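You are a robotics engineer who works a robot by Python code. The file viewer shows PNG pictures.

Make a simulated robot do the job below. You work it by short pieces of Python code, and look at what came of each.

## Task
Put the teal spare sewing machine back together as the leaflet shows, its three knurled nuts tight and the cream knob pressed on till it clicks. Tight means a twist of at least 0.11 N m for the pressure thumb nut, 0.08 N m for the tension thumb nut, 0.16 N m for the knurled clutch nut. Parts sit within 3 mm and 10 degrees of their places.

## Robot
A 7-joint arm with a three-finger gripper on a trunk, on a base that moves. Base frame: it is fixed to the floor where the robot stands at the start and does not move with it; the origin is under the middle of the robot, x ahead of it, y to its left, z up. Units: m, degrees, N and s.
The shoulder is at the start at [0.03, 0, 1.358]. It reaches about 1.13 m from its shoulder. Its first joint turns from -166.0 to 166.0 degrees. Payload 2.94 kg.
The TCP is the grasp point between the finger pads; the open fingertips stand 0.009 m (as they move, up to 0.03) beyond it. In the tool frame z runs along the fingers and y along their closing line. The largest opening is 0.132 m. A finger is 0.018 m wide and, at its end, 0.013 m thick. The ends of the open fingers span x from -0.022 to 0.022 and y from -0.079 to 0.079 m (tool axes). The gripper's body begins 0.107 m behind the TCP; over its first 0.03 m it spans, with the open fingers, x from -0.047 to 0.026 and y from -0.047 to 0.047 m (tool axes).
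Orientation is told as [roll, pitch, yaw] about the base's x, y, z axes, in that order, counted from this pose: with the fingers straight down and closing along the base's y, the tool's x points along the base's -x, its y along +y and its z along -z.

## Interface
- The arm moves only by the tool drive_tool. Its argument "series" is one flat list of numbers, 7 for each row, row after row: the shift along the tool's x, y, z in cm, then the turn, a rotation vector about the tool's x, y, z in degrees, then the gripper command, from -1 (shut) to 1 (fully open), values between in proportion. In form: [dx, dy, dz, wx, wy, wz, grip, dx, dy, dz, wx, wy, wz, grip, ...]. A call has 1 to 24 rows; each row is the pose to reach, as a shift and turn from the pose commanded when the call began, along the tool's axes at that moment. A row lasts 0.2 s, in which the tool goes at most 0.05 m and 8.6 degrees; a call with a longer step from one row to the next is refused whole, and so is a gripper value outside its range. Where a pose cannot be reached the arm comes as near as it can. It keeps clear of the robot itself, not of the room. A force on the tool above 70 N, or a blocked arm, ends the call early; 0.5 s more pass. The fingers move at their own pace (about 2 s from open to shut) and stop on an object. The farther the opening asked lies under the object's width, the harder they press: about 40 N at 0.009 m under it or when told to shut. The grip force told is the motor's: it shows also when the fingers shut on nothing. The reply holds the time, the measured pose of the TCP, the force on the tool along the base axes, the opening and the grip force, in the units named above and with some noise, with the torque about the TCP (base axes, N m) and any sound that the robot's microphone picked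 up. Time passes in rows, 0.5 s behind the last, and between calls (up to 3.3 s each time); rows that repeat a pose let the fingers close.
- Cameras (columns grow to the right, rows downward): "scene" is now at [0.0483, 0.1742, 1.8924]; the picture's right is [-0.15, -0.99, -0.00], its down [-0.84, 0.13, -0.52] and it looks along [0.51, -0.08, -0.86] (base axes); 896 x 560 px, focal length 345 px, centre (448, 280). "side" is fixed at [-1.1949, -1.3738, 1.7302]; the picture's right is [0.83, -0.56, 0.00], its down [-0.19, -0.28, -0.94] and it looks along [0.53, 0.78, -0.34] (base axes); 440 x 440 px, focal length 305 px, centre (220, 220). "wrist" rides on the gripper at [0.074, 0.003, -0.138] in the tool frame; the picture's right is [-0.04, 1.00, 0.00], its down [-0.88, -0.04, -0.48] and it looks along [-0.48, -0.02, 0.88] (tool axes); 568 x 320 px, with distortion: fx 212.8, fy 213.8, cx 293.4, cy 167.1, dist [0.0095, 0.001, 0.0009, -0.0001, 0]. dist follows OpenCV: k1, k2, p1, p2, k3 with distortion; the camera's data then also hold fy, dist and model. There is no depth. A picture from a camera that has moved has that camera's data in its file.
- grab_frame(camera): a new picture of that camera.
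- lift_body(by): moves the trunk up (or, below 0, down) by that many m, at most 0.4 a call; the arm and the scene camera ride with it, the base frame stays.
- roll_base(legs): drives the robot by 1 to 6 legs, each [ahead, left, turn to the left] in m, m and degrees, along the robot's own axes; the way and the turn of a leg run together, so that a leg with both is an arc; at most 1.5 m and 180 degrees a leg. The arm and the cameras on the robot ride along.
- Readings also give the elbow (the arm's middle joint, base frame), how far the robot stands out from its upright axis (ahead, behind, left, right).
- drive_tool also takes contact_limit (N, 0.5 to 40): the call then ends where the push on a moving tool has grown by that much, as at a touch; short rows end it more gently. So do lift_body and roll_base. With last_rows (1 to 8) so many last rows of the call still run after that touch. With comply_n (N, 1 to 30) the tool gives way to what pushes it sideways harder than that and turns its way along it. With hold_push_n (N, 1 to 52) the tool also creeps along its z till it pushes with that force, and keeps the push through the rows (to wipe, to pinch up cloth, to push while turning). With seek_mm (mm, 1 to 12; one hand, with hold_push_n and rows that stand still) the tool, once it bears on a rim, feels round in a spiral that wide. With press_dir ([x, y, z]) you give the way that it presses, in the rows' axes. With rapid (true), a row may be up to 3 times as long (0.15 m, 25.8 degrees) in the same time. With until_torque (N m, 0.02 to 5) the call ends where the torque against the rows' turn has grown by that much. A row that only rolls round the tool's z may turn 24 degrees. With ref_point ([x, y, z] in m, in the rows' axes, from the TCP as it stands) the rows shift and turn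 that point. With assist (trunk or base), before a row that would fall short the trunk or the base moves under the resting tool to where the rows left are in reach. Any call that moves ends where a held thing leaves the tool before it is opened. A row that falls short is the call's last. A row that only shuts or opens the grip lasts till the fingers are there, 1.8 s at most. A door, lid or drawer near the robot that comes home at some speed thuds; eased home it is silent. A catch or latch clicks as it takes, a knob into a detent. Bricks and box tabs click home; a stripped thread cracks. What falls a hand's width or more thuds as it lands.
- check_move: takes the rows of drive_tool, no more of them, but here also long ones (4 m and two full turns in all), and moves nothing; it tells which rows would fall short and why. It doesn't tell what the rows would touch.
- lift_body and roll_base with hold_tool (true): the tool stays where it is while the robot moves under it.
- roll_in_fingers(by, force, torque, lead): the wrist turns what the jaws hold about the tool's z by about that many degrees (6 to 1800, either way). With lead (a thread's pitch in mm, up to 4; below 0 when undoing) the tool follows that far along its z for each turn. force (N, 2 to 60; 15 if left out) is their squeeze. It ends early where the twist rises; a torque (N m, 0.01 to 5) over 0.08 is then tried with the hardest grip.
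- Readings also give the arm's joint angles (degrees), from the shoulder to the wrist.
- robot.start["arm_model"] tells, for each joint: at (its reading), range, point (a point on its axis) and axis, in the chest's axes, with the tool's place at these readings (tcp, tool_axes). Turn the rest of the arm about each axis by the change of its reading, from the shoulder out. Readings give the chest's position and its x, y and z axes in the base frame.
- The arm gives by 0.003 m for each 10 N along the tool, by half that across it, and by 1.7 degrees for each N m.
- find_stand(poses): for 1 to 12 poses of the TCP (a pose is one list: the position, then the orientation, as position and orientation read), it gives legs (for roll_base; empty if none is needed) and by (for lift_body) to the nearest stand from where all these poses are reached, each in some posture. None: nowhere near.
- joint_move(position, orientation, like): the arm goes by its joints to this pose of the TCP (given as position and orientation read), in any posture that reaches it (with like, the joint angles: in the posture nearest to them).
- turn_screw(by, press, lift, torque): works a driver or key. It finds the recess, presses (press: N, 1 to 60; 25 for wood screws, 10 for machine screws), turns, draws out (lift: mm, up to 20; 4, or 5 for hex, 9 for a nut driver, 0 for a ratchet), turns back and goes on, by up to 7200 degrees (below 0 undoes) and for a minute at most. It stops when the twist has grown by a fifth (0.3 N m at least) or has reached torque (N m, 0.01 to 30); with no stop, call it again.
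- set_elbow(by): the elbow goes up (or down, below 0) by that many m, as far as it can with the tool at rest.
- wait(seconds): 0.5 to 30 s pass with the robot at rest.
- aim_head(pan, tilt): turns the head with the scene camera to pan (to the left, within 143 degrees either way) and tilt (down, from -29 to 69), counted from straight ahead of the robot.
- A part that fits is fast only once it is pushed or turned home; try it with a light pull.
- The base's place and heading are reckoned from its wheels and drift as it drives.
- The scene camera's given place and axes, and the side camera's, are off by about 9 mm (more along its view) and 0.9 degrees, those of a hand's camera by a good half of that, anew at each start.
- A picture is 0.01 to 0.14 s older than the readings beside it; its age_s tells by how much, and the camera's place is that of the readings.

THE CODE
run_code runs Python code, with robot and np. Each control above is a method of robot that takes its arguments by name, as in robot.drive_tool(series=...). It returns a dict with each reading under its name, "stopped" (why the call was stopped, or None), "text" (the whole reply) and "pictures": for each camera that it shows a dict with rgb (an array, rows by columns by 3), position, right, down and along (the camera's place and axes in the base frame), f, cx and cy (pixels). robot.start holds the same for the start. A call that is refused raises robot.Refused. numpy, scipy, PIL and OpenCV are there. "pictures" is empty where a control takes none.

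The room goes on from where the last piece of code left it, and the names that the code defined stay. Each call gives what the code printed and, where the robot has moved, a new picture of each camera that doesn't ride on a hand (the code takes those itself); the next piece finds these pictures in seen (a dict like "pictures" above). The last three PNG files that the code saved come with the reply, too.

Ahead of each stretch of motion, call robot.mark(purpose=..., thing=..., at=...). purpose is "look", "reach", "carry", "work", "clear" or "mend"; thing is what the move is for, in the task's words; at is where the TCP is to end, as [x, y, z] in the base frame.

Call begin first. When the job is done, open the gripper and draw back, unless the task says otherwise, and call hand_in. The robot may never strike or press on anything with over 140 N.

Request:
begin()

```text
The code runs in /workdir/runs/start0.
time: 0.0
position: [0.2795, -0.4463, 1.2096]
orientation: [0.1, 0.1, 0.0]
contact_force: [0.5, 0.2, 0.5]
ft_torque: [0.0, 0.01, 0.03]
opening: 0.1318
grasp_force: 0.0
joint angles: [61.0, 7.3, 26.2, 101.9, 0.0, 44.6, -61.0]
elbow: [0.1184, -0.1622, 1.7433]
trunk travel left (down, up): [-0.422, 0.118]
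robot x, y, heading: [-0.0008, 0.0028, -0.2]
stands out: [0.34, 0.27, 0.27, 0.534]
chest position: [0.0024, -0.0027, 1.3568]
chest axes: [[1.0, 0.0, -0.0023], [0.0, 1.0, 0.0022], [0.0023, -0.0022, 1.0]]
head pan, tilt: [-8.9, 58.6]
at 0 s; pictures: scene, side
```

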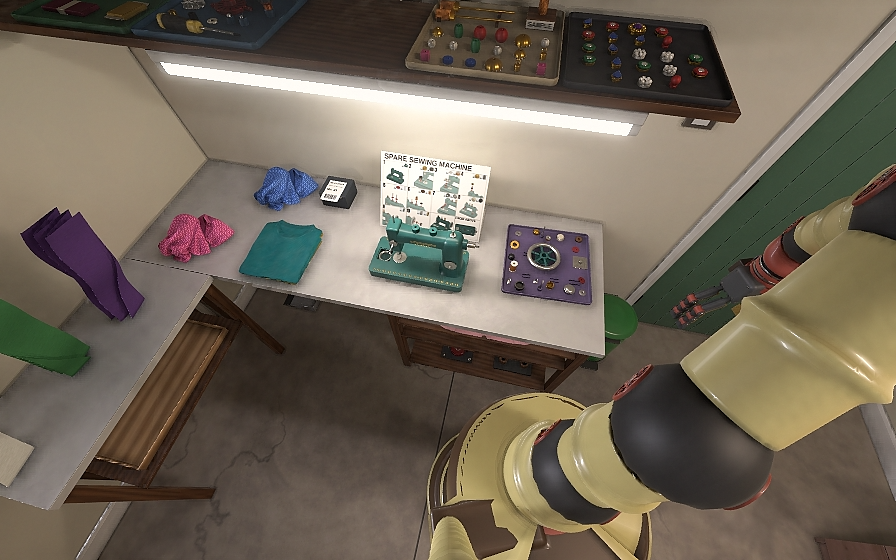

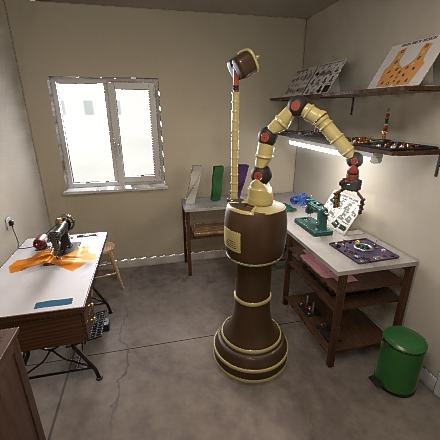

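```python
from PIL import Image
import cv2
print(robot.start.keys())
print(robot.start['arm_model'])
p=robot.grab_frame(camera='scene')
print(p.keys())
s=p['pictures']['scene']
print({k:v for k,v in s.items() if k!='rgb'})
def crop(rgb,x0,y0,x1,y1,k,name):
    im=Image.fromarray(np.asarray(rgb).astype(np.uint8)).crop((x0,y0,x1,y1)).resize(((x1-x0)*k,(y1-y0)*k),Image.LANCZOS); im.save(name)
crop(s['rgb'],360,140,500,300,7,'a.png')
crop(s['rgb'],490,210,610,315,9,'b.png')
w=robot.grab_frame(camera='wrist')['pictures']['wrist']
print({k:v for k,v in w.items() if k!='rgb'})
crop(w['rgb'],0,0,568,320,2,'c.png')
```

```text
dict_keys(['stopped', 'text', 'time', 'position', 'orientation', 'contact_force', 'ft_torque', 'opening', 'grasp_force', 'joint angles', 'elbow', 'trunk travel left (down, up)', 'robot x, y, heading', 'stands out', 'chest position', 'chest axes', 'head pan, tilt', 'pictures', 'arm_model'])
{'at': [60.97, 7.27, 26.16, 101.91, 0.04, 44.56, -60.99], 'range': [[-164.0, 164.0], [-84.0, 118.0], [-26.0, 95.0], [2.0, 147.0], [-164.0, 164.0], [-115.0, 115.0], [-172.0, 172.0]], 'point': [[0.0273, 0.0026, -0.1769], [0.0269, 0.003, 0.0011], [0.0401, -0.0212, 0.223], [0.1163, -0.1589, 0.3872], [0.1759, -0.2661, 0.3228], [0.2721, -0.439, 0.1238], [0.2724, -0.4393, 0.0538]], 'axis': [[0.0023, -0.0022, -1.0], [0.8743, 0.4853, 0.0009], [0.8743, 0.4853, 0.0009], [0.8743, 0.4853, 0.0009], [0.3427, -0.6161, -0.7092], [0.8746, 0.4849, 0.0014], [0.0035, -0.0035, -1.0]], 'slides': [False, False, False, False, False, False, False], 'tcp': [0.273, -0.44, -0.1442], 'tool_axes': [[-1.0, 0.0, -0.0035], [0.0, 1.0, -0.0035], [0.0035, -0.0035, -1.0]]}
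dict_keys(['stopped', 'text', 'taken', 'pictures'])
{'position': array([0.0483, 0.1742, 1.8924]), 'right': array([-0.1549, -0.9879, -0.0018]), 'down': array([-0.8446,  0.1334, -0.5184]), 'along': array([ 0.5124, -0.0788, -0.8551]), 'f': 344.8, 'cx': 448.0, 'cy': 280.0, 'age_s': 0.032}
{'position': array([ 0.2043, -0.4414,  1.3457]), 'right': array([0.0431, 0.9991, 0.0011]), 'down': array([ 0.8796, -0.0385,  0.4742]), 'along': array([ 0.4738, -0.0194, -0.8805]), 'f': 212.8, 'cx': 293.4, 'cy': 167.1, 'fy': 213.8, 'dist': array([ 0.0095,  0.001 ,  0.0009, -0.0001,  0.    ]), 'model': 'radial', 'age_s': 0.041}
at 0 s; pictures: a.png, b.png, c.png
```

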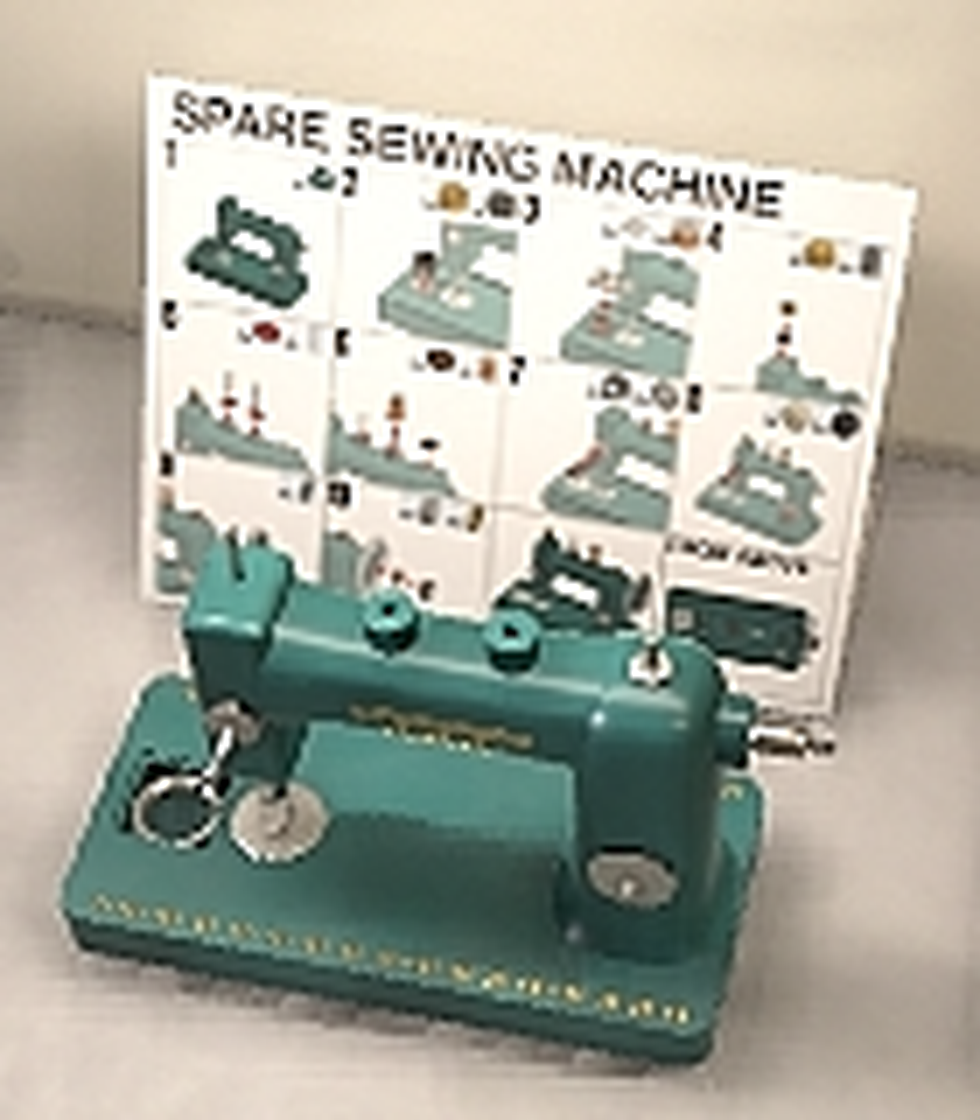

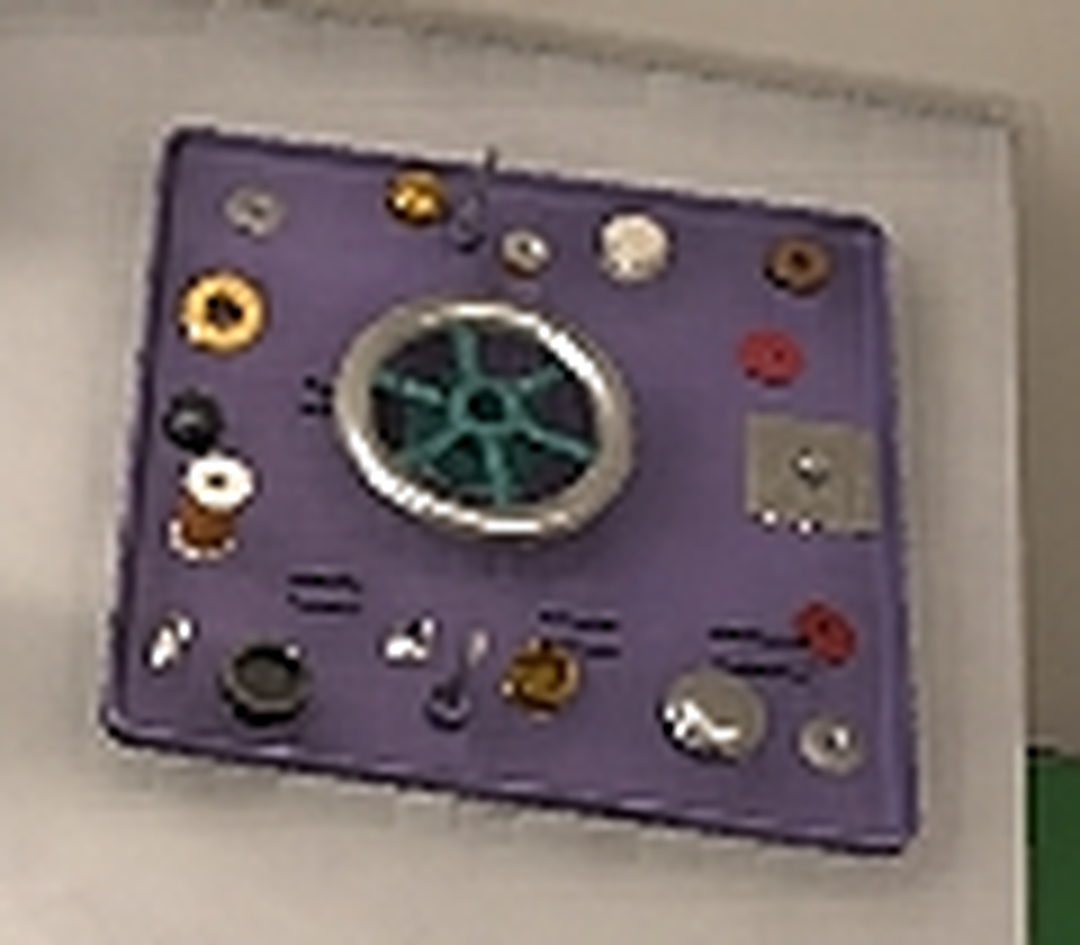

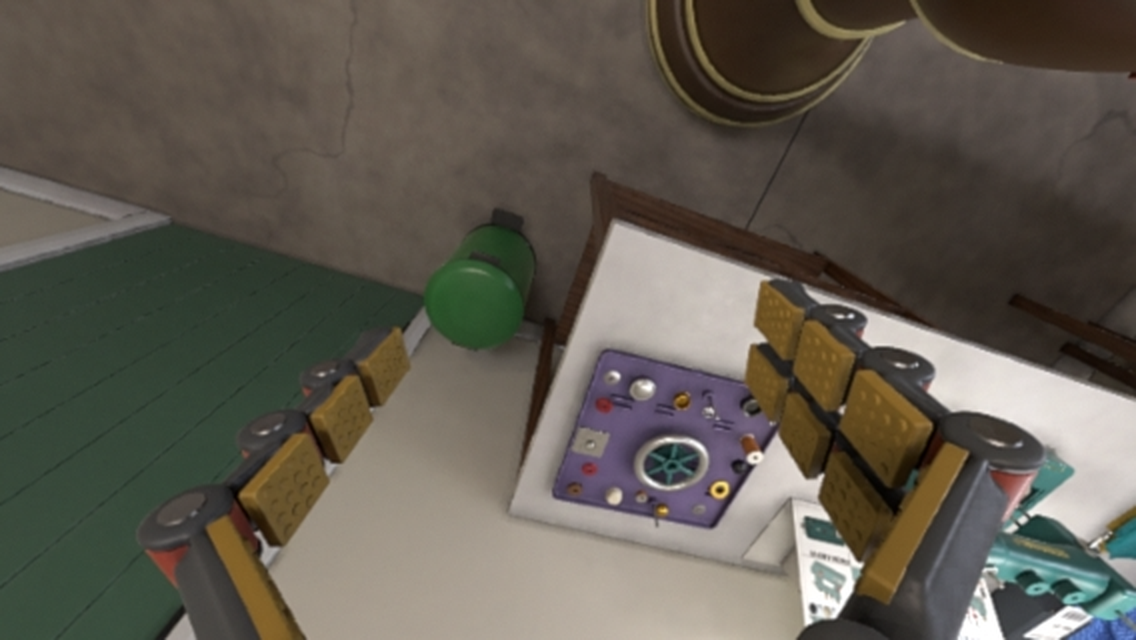

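```python
from scipy.spatial.transform import Rotation as Rot
np.set_printoptions(precision=4,suppress=True,linewidth=160)
def ray(c,u,v):
    if 'dist' in c and c.get('dist') is not None:
        K=np.array([[c['f'],0,c['cx']],[0,c.get('fy',c['f']),c['cy']],[0,0,1.]])
        x,y=cv2.undistortPoints(np.array([[[u,v]]],float),K,np.array(c['dist'],float))[0,0]
    else:
        x,y=(u-c['cx'])/c['f'],(v-c['cy'])/c['f']
    d=np.array(c['right'])*x+np.array(c['down'])*y+np.array(c['along'])
    return np.array(c['position'],float),d/np.linalg.norm(d)
def onz(c,u,v,z):
    o,d=ray(c,u,v); return o+d*(z-o[2])/d[2]
def tri(*obs):
    A=np.zeros((3,3));b=np.zeros(3);rs=[]
    for c,u,v in obs:
        o,d=ray(c,u,v);M=np.eye(3)-np.outer(d,d);A+=M;b+=M@o;rs.append((o,M))
    p=np.linalg.solve(A,b)
    return p,np.array([np.linalg.norm(M@(p-o)) for o,M in rs])
def proj(c,P):
    P=np.atleast_2d(P)-np.array(c['position'])
    X=np.stack([P@c['right'],P@c['down'],P@c['along']],1)
    x,y=X[:,0]/X[:,2],X[:,1]/X[:,2]
    if c.get('dist') is not None:
        k1,k2,p1,p2,k3=c['dist'];r2=x*x+y*y;g=1+k1*r2+k2*r2**2+k3*r2**3
        x,y=x*g+2*p1*x*y+p2*(r2+2*x*x),y*g+p1*(r2+2*y*y)+2*p2*x*y
    return np.stack([x*c['f']+c['cx'],y*c.get('fy',c['f'])+c['cy']],1)
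s0,w0=s,w
sd0=robot.grab_frame(camera='side')['pictures']['side']
for n,a,b in [('trayFR',(587.8,234.4),(276.5,247.5)),('trayNR',(591.3,304.4),(302.5,175)),('trayFL',(509.4,224.4),(357.5,263.5)),('wheel',(490+487/9,210+408/9),(336,231.5)),('tabNR',(604,357),(305.5,109.5)),('tabFR',(602.5,223),(255,257))]:
    print(n,*tri((s0,*a),(w0,*b)))
crop(sd0['rgb'],270,130,430,300,6,'a.png')
```

```text
trayFR [ 0.8442 -0.5305  0.7804] [0.003 0.003]
trayNR [ 0.5359 -0.4264  0.7777] [0.0025 0.0025]
trayFL [ 0.9376 -0.2216  0.7891] [0.0014 0.0014]
wheel [ 0.7607 -0.3149  0.794 ] [0.0015 0.0015]
tabNR [ 0.348  -0.4128  0.7423] [0.0005 0.0005]
tabFR [ 0.8975 -0.6185  0.775 ] [0.004 0.004]
at 0 s; pictures: a.png
```

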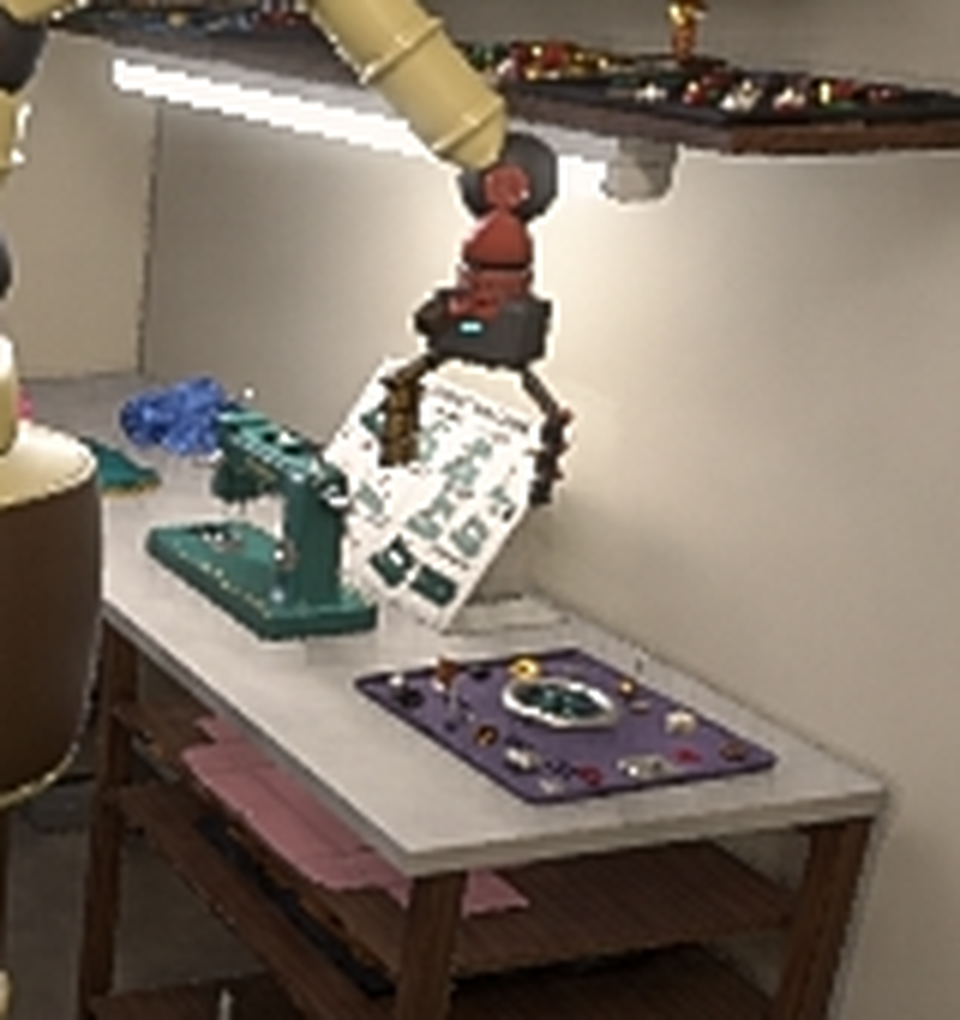

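```python
zt=0.77
for n,a in [('tabNR',(604,357)),('tabFR',(602.5,223)),('tabN2',(215,277)),('tabFL',(208,159)),('bedNL',(360+65/7,140+940/7)),('bedNR',(360+705/7,140+1062/7)),('leafBR',(360+830/7,140+740/7))]:
    print(n,onz(s0,*a,zt))
def sd(x,y): return (270+x/6,130+y/6)
def sa(x,y): return (360+x/7,140+y/7)
for n,a,b in [('leafTL',sa(150,75),sd(385,358)),('leafTR',sa(917,190),sd(575,405)),('bedNRb',sa(705,1062),sd(272,640)),('headtop',sa(240,560),sd(240,410)),('shaft',sa(830,745),sd(342,497)),('tabNR',(604,357),sd(410,852)),('tabFR',(602.5,223),sd(885,790)),('shelfNR',(738,116),sd(730,135)),('lampR',(636,130),sd(615,180)),('lampL',(160,68),sd(115,70))]:
    print(n,*tri((s0,*a),(sd0,*b)))
crop(s0['rgb'],0,0,896,280,2,'a.png')
crop(sd0['rgb'],220,20,440,240,5,'b.png')
```

```text
tabNR [ 0.3414 -0.3987  0.77  ]
tabFR [ 0.8973 -0.6178  0.77  ]
tabN2 [0.8734 0.9507 0.77  ]
tabFL [1.5794 1.113  0.77  ]
bedNL [0.7935 0.3659 0.77  ]
bedNR [0.663  0.0318 0.77  ]
leafBR [ 0.862  -0.0767  0.77  ]
leafTL [1.1204 0.2514 1.0683] [0.0001 0.0001]
leafTR [ 0.9668 -0.125   1.0947] [0.0179 0.0179]
bedNRb [0.6471 0.0346 0.8025] [0.0021 0.0021]
headtop [0.7964 0.2353 1.0467] [0.0071 0.0071]
shaft [ 0.684  -0.0214  1.009 ] [0.002 0.002]
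tabNR [ 0.3413 -0.3948  0.7862] [0.0054 0.0054]
tabFR [ 0.8852 -0.6066  0.7909] [0.0036 0.0036]
shelfNR [ 0.5661 -0.4685  1.5003] [0.0098 0.0098]
lampR [ 0.6358 -0.3254  1.4363] [0.0085 0.0085]
lampL [1.0014 0.7198 1.4531] [0.0002 0.0002]
at 0 s; pictures: a.png, b.png
```

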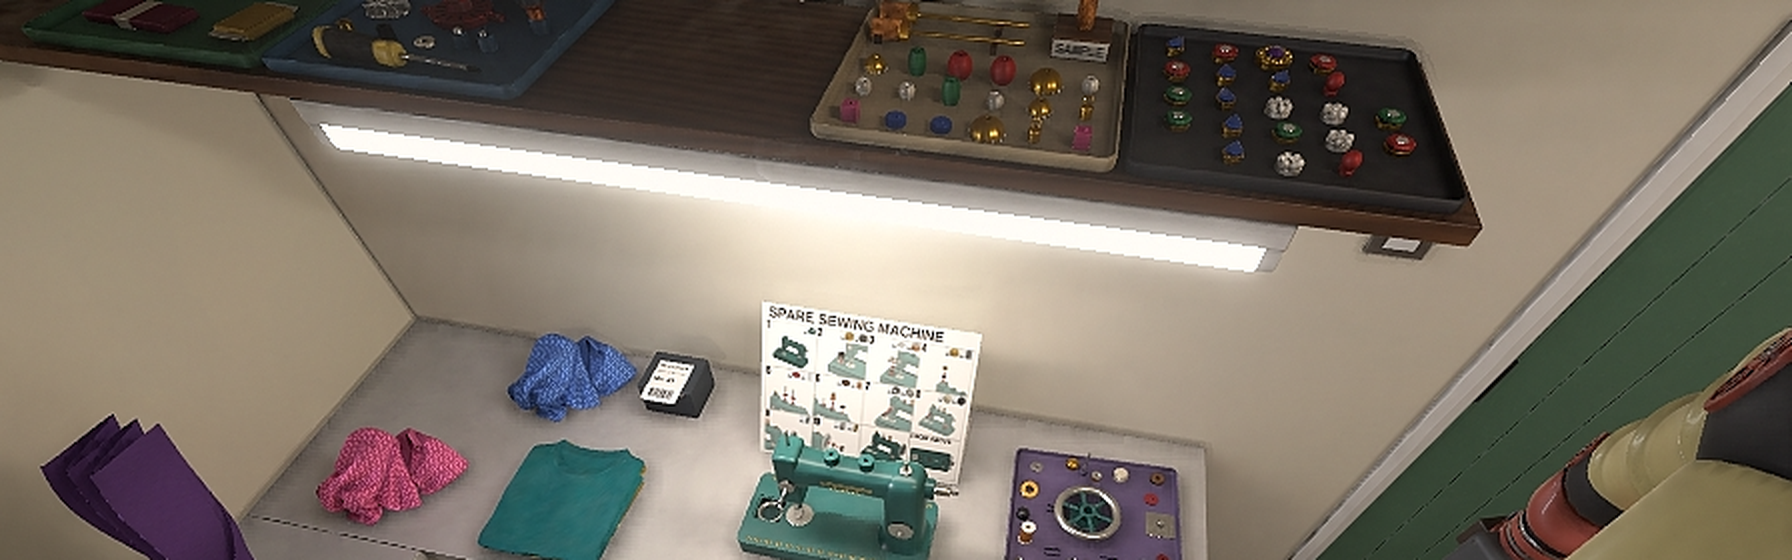

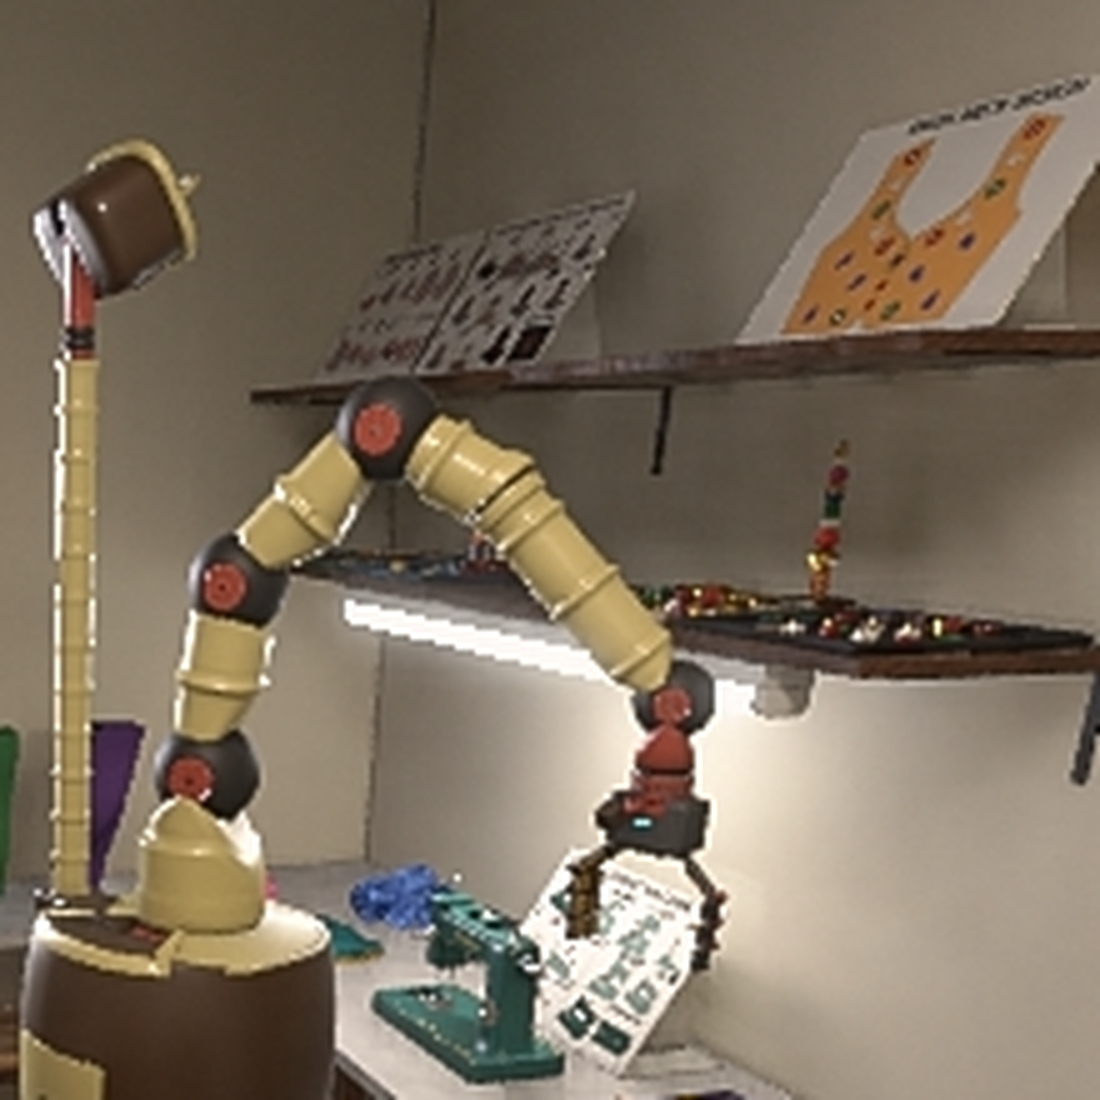

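```python
th=np.radians(-21.3); e1=np.array([np.cos(th),np.sin(th),0]); e2=np.array([-np.sin(th),np.cos(th),0]); ez=np.array([0,0,1.])
TB=np.stack([e1,e2,ez],1)   # table -> base
def T(a,b,z): return TB@np.array([a,b,z],float)
def toT(p): return np.asarray(p)@TB
robot.mark(purpose='reach',thing='stand at the sewing machine and its parts tray',at=[0.43,-0.47,0.91])
r=robot.lift_body(by=-0.30); print(r['text'])
r=robot.roll_base(legs=[[0.15,-0.03,0]]); print(r['text'])
def avg(cam,n=6):
    ps=[robot.grab_frame(camera=cam)['pictures'][cam] for i in range(n)]
    c=dict(ps[-1]); c['rgb']=np.mean([np.asarray(p['rgb'],float) for p in ps],0).round().astype(np.uint8)
    for k in ['position','right','down','along']: c[k]=np.mean([p[k] for p in ps],0)
    return c
s1=avg('scene'); w1=avg('wrist')
crop(w1['rgb'],0,0,568,320,2,'c.png')
```

```text
time: 4.4
position: [0.2789, -0.4465, 0.9087]
orientation: [0.1, 0.1, 0.0]
contact_force: [0.7, 0.3, -0.1]
ft_torque: [-0.02, 0.0, 0.01]
opening: 0.1318
grasp_force: 0.0
joint angles: [61.0, 7.0, 27.0, 101.2, 0.0, 44.7, -61.0]
elbow: [0.1206, -0.162, 1.4436]
trunk travel left (down, up): [-0.122, 0.418]
robot x, y, heading: [-0.0008, 0.0028, -0.2]
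stands out: [0.34, 0.27, 0.27, 0.534]
chest position: [0.0017, -0.0027, 1.06]
chest axes: [[1.0, 0.0, -0.0023], [0.0, 1.0, 0.0022], [0.0023, -0.0022, 1.0]]
head pan, tilt: [-8.9, 58.6]
time: 6.1
position: [0.4265, -0.4756, 0.9094]
orientation: [0.1, 0.0, 0.0]
contact_force: [-0.2, 0.2, 0.2]
ft_torque: [0.0, -0.03, -0.02]
opening: 0.1318
grasp_force: 0.3
joint angles: [61.1, 6.8, 27.1, 101.4, 0.1, 44.6, -61.1]
elbow: [0.2693, -0.1921, 1.4451]
trunk travel left (down, up): [-0.123, 0.417]
robot x, y, heading: [0.1505, -0.0316, -0.1]
stands out: [0.337, 0.282, 0.27, 0.533]
chest position: [0.1526, -0.0327, 1.0587]
chest axes: [[1.0, 0.0007, -0.0013], [-0.0007, 1.0, 0.0019], [0.0013, -0.0019, 1.0]]
head pan, tilt: [-8.9, 58.6]
at 6 s; pictures: scene, side, c.png
```

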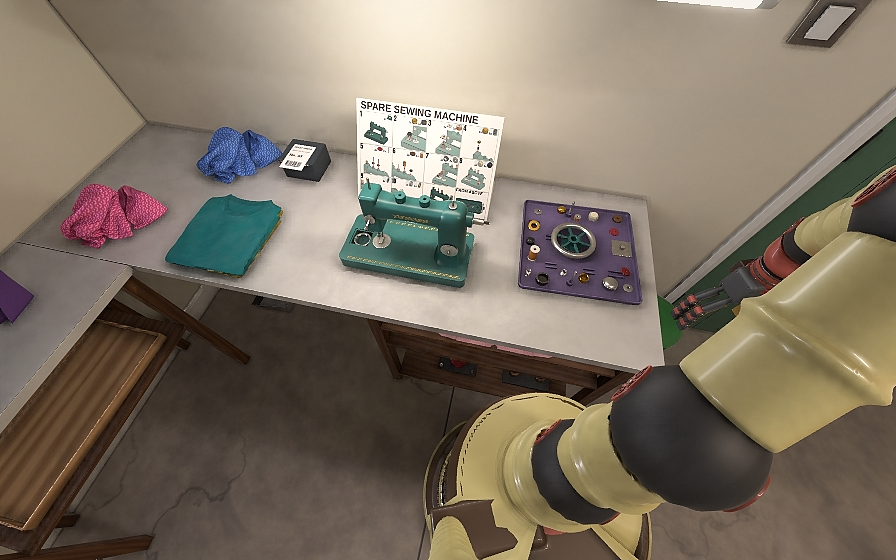

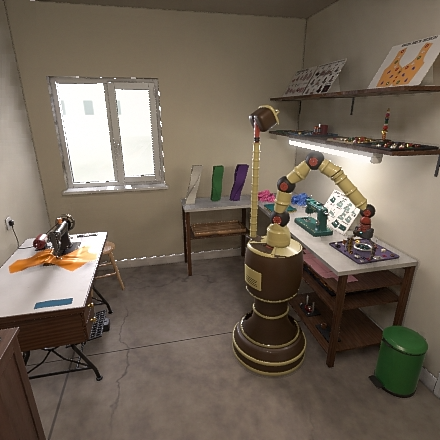

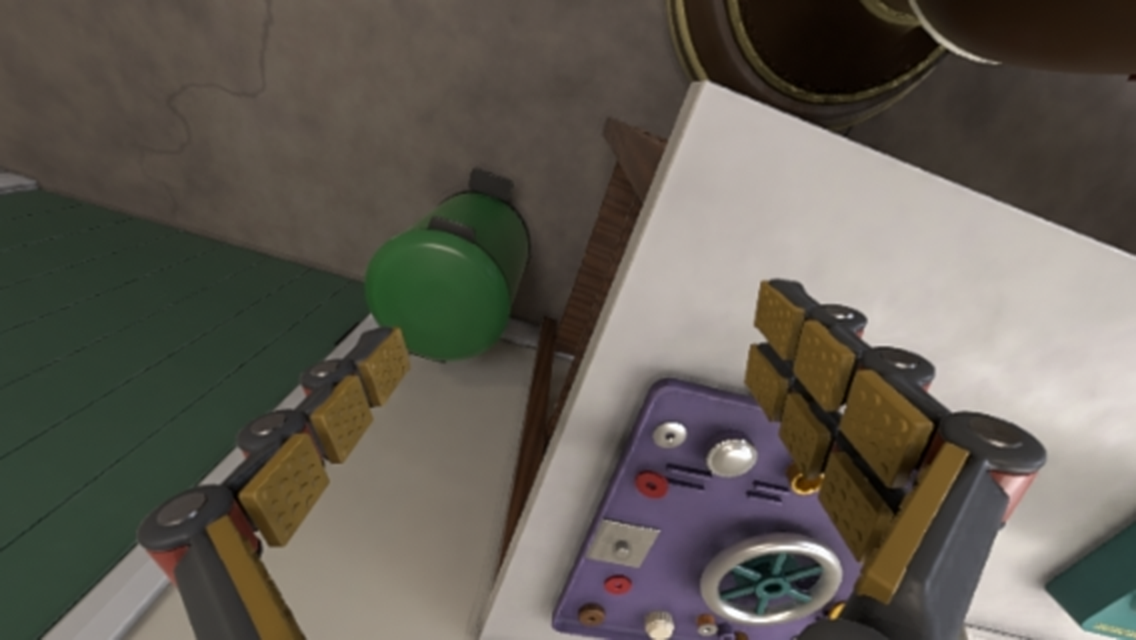

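```python
crop(s1['rgb'],335,90,510,295,6,'a.png')
crop(s1['rgb'],510,190,650,310,8,'b.png')
print(s1['position'])
sd1=avg('side')
R0=np.diag([-1.,1,-1])
def rpy2R(o): return Rot.from_euler('xyz',o,degrees=True).as_matrix()@R0
def R2rpy(R): return Rot.from_matrix(R@R0.T).as_euler('xyz',degrees=True)
c=robot.check_move(series=[-10,10,-10,0,0,0,1]); print(c)
```

```text
[0.1964 0.1446 1.5942]
{'stopped': None, 'text': 'every row is in reach', 'every row is in reach': '', 'pictures': {}}
at 6 s; pictures: scene, side, a.png, b.png
```

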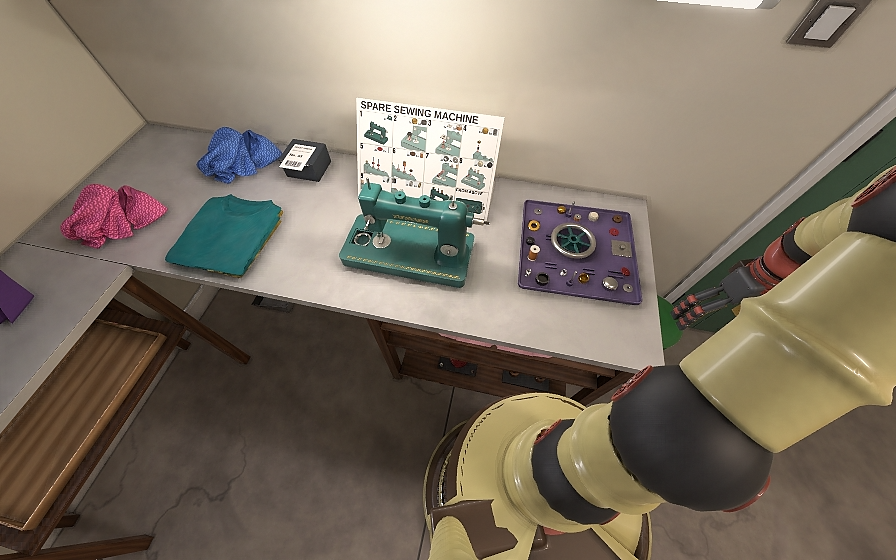

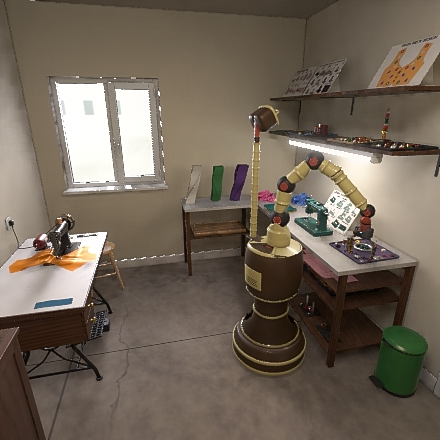

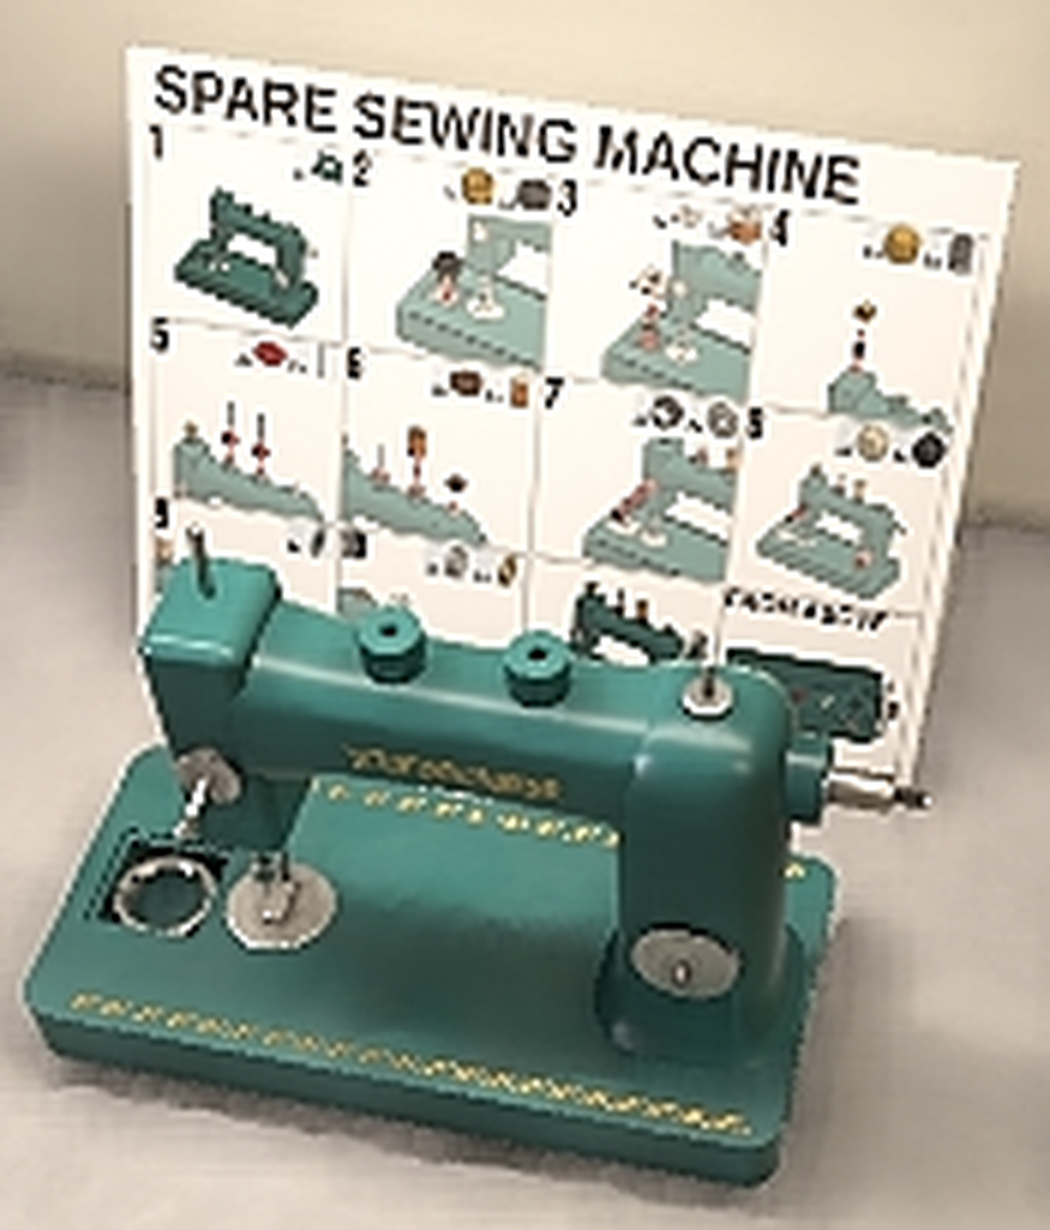

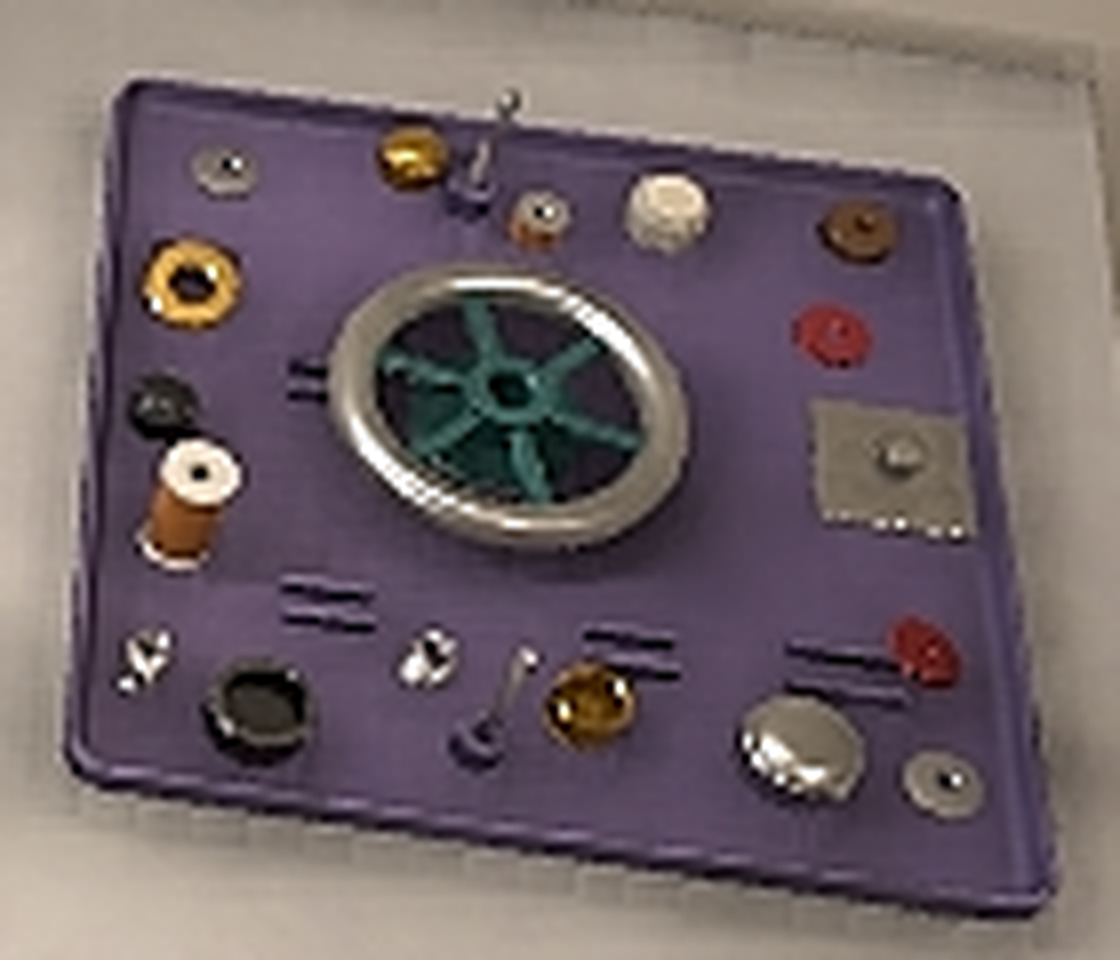

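```python
from scipy.interpolate import CubicSpline, PchipInterpolator
from scipy.spatial.transform import Slerp, RotationSpline
import pickle
ST={'r':r,'g':1.0}
def upd(r):
    ST['r']=r; return r
def cur():
    r=ST['r']; return np.array(r['position'],float),rpy2R(r['orientation'])
def RT(yaw=0,tilt=0,roll=0):
    # table frame: yaw about z, tilt: fingers lean toward +e1 (before yaw), roll about tool z
    return TB@Rot.from_euler('z',yaw,degrees=True).as_matrix()@Rot.from_euler('y',-tilt,degrees=True).as_matrix()@R0@Rot.from_euler('z',roll,degrees=True).as_matrix()
def brief(r):
    p=np.array(r['position'])
    print('t',r['time'],'T',toT(p),'rpy',r['orientation'],'F',r['contact_force'],'M',r['ft_torque'],'open',r['opening'],'gf',r['grasp_force'],'\n   q',r['joint angles'],'elbT',toT(r['elbow']),'stop',r['stopped'])
    known=('time','position','orientation','contact_force','ft_torque','opening','grasp_force','joint angles','elbow','trunk travel','robot x','stands out','chest','head pan')
    for l in r['text'].split('\n'):
        if not l.startswith(known): print('   >>',l)
def plan(wps,v=0.2,w=36,nmin=2,p0=None,Rs=None):
    if p0 is None: p0,Rs=cur()
    P=[p0]+[np.asarray(a[0],float) for a in wps]; Rl=[Rs]
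    for a in wps: Rl.append(Rl[-1] if a[1] is None else a[1])
    RR=Rot.from_matrix(np.array(Rl))
    d=[max(np.linalg.norm(P[i+1]-P[i])/v,np.degrees((RR[i].inv()*RR[i+1]).magnitude())/w,1e-3) for i in range(len(wps))]
    t=np.r_[0,np.cumsum(d)]
    PT=np.array(P)@TB
    f=PchipInterpolator(t,PT) if len(P)>2 else (lambda x: PT[0]+(PT[1]-PT[0])*(x/t[-1])[:,None])
    sl=Slerp(t,RR)
    n=max(nmin,int(np.ceil(t[-1]/0.2))+1)
    while True:
        u=np.arange(1,n+1)/n
        a=min(0.5,2.0/n)   # ramp share
        sN=np.where(u<a,u*u/(2*a),np.where(u>1-a,(1-a)-(1-u)**2/(2*a),u-a/2))/(1-a)
        tt=np.clip(sN*t[-1],0,t[-1])
        pp=f(tt)@TB.T; rr=sl(tt)
        dp=np.linalg.norm(np.diff(np.vstack([p0,pp]),axis=0),axis=1).max()
        ra=Rot.concatenate([RR[0],rr]); dr=np.degrees((ra[:-1].inv()*ra[1:]).magnitude()).max()
        if dp<0.0485 and dr<8.4: break
        n+=1
    return pp,rr.as_matrix()
def rows(pp,rr,gs,p0,Rs):
    out=[]
    for p,R,g in zip(pp,rr,gs):
        out+=list(Rs.T@(p-p0)*100)+list(Rot.from_matrix(Rs.T@R).as_rotvec(degrees=True))+[float(g)]
    return [float(x) for x in out]
def o2g(o): return float(np.clip(o/0.132*2-1,-1,1))
def go(wps,g=None,v=0.2,w=36,nmin=2,hold=0,check=True,quiet=False,gdelay=0,**kw):
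    p0,Rs=cur(); pp,rr=plan(wps,v,w,nmin)
    if hold: pp=np.vstack([pp]+[pp[-1:]]*hold); rr=np.concatenate([rr]+[rr[-1:]]*hold)
    g0=ST['g']; g=g0 if g is None else g
    gs=[g0 if i<gdelay else g for i in range(len(pp))]
    if check:
        idx=np.unique(np.linspace(0,len(pp)-1,min(24,len(pp))).round().astype(int))
        c=robot.check_move(series=rows(pp[idx],rr[idx],[g]*len(idx),p0,Rs))
        if 'every row is in reach' not in c['text']: print('CHECK:',c['text']); raise RuntimeError('unreachable')
    k=int(np.ceil(len(pp)/24)); 
    for ch in np.array_split(np.arange(len(pp)),k):
        r=upd(robot.drive_tool(series=rows(pp[ch],rr[ch],[gs[i] for i in ch],p0,Rs),**kw))
        ST['g']=gs[ch[-1]]
        p0,Rs=pp[ch[-1]],rr[ch[-1]]
        if r['stopped']: break
    if not quiet or r['stopped']: brief(r)
    return r
PICS={}
def snap(name,n=6,show=True,k=3,fn='w.png'):
    c=avg('wrist',n); c['tcp'],c['R']=cur(); c['open']=ST['r']['opening']; PICS[name]=c
    if show: Image.fromarray(c['rgb'][::-1,::-1].copy()).resize((568*k,320*k),Image.LANCZOS).save(fn)
    return c
w0['tcp']=np.array(robot.start['position']);w0['R']=rpy2R(robot.start['orientation']);PICS['w0']=w0
w1['tcp'],w1['R']=cur();PICS['w1']=w1
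robot.mark(purpose='look',thing='leaflet (by way of the parts tray)',at=list(T(0.75,-0.03,0.92)))
go([(T(0.75,-0.03,0.92),RT(0,0))])
c=snap('tray1')
print(c['R'].T@(c['position']-c['tcp']),c['R'].T@c['right'],c['R'].T@c['down'],c['R'].T@c['along'])
```

```text
t 8.9 T [ 0.7496 -0.0278  0.9212] rpy [0.1, 0.1, -21.0] F [-1.8, -1.0, 0.1] M [-0.01, 0.02, 0.01] open 0.1318 gf 0.0 
   q [27.9, 14.2, 24.3, 91.4, 0.1, 49.8, -6.8] elbT [0.408  0.0131 1.4273] stop None
   >> joints allow a turn about the tool's z of: [170.0, -160.0]
[ 0.0739  0.0055 -0.1368] [-0.044   0.999   0.0021] [-0.8776 -0.0376 -0.4779] [-0.4774 -0.0228  0.8783]
at 9 s; pictures: scene, side, w.png
```

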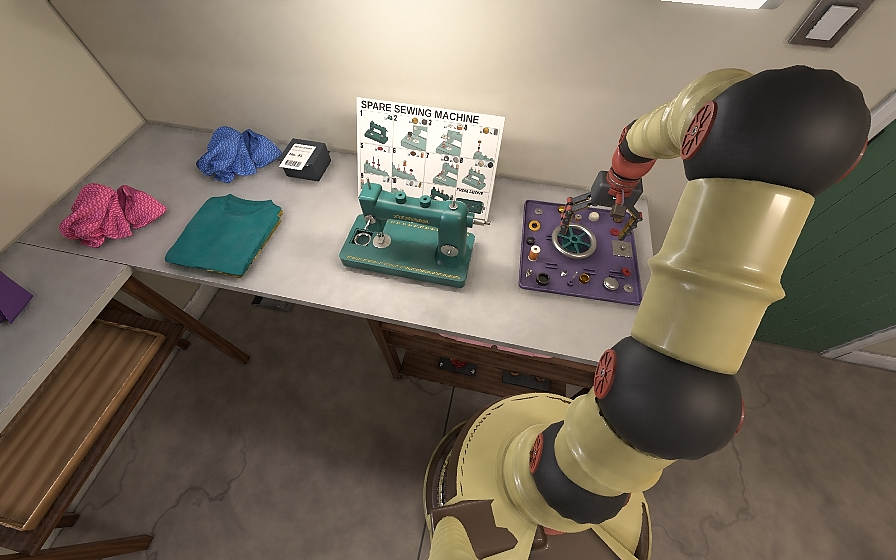

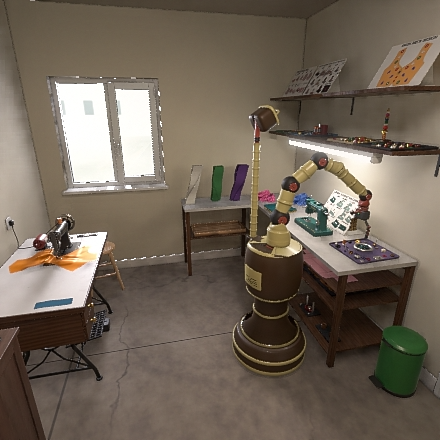

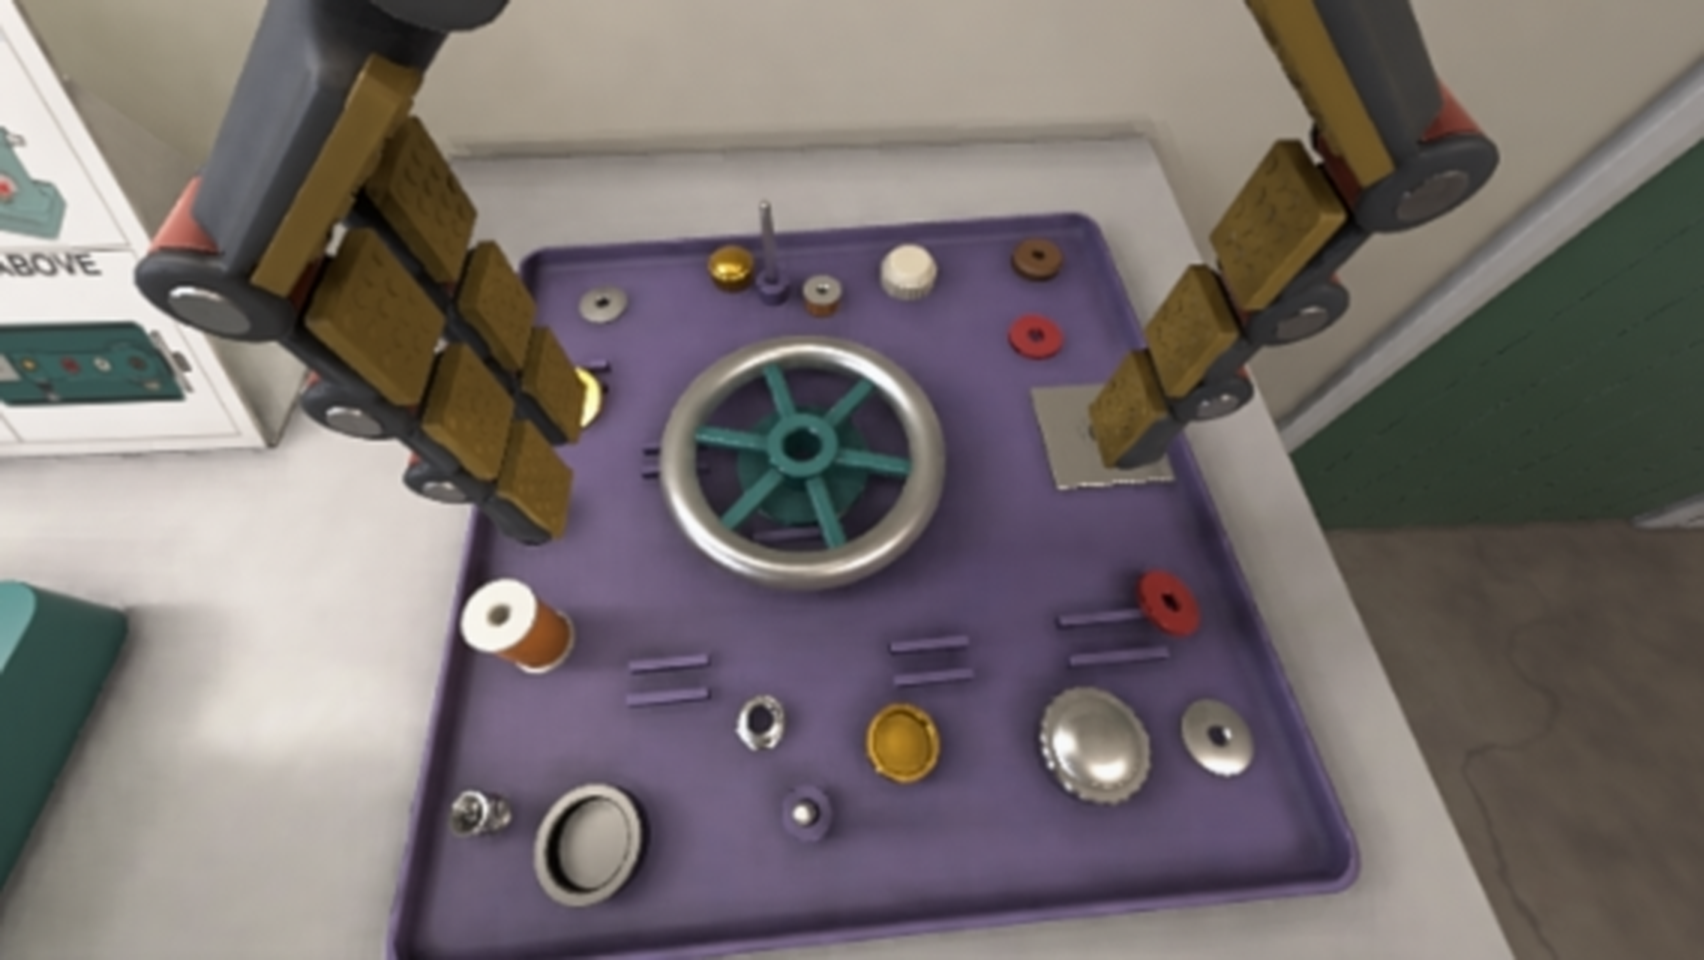

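```python
robot.mark(purpose='look',thing='leaflet',at=list(T(0.815,0.34,1.0)))
go([(T(0.78,0.10,1.02),RT(0,8)),(T(0.815,0.34,1.0),RT(0,16))])
c=snap('leafR',n=12)
print(c['R'].T@(c['position']-c['tcp']))
```

```text
t 11.8 T [0.8167 0.3396 0.9972] rpy [-0.2, -16.0, -21.4] F [0.7, -0.2, -0.1] M [0.01, -0.02, -0.02] open 0.1318 gf 0.0 
   q [-6.8, 19.6, 20.0, 78.4, -10.3, 48.0, 34.3] elbT [0.4012 0.1549 1.4137] stop None
   >> joints allow a turn about the tool's z of: [130.0, -200.0]
[ 0.0747  0.0029 -0.1378]
at 12 s; pictures: scene, side, w.png
```

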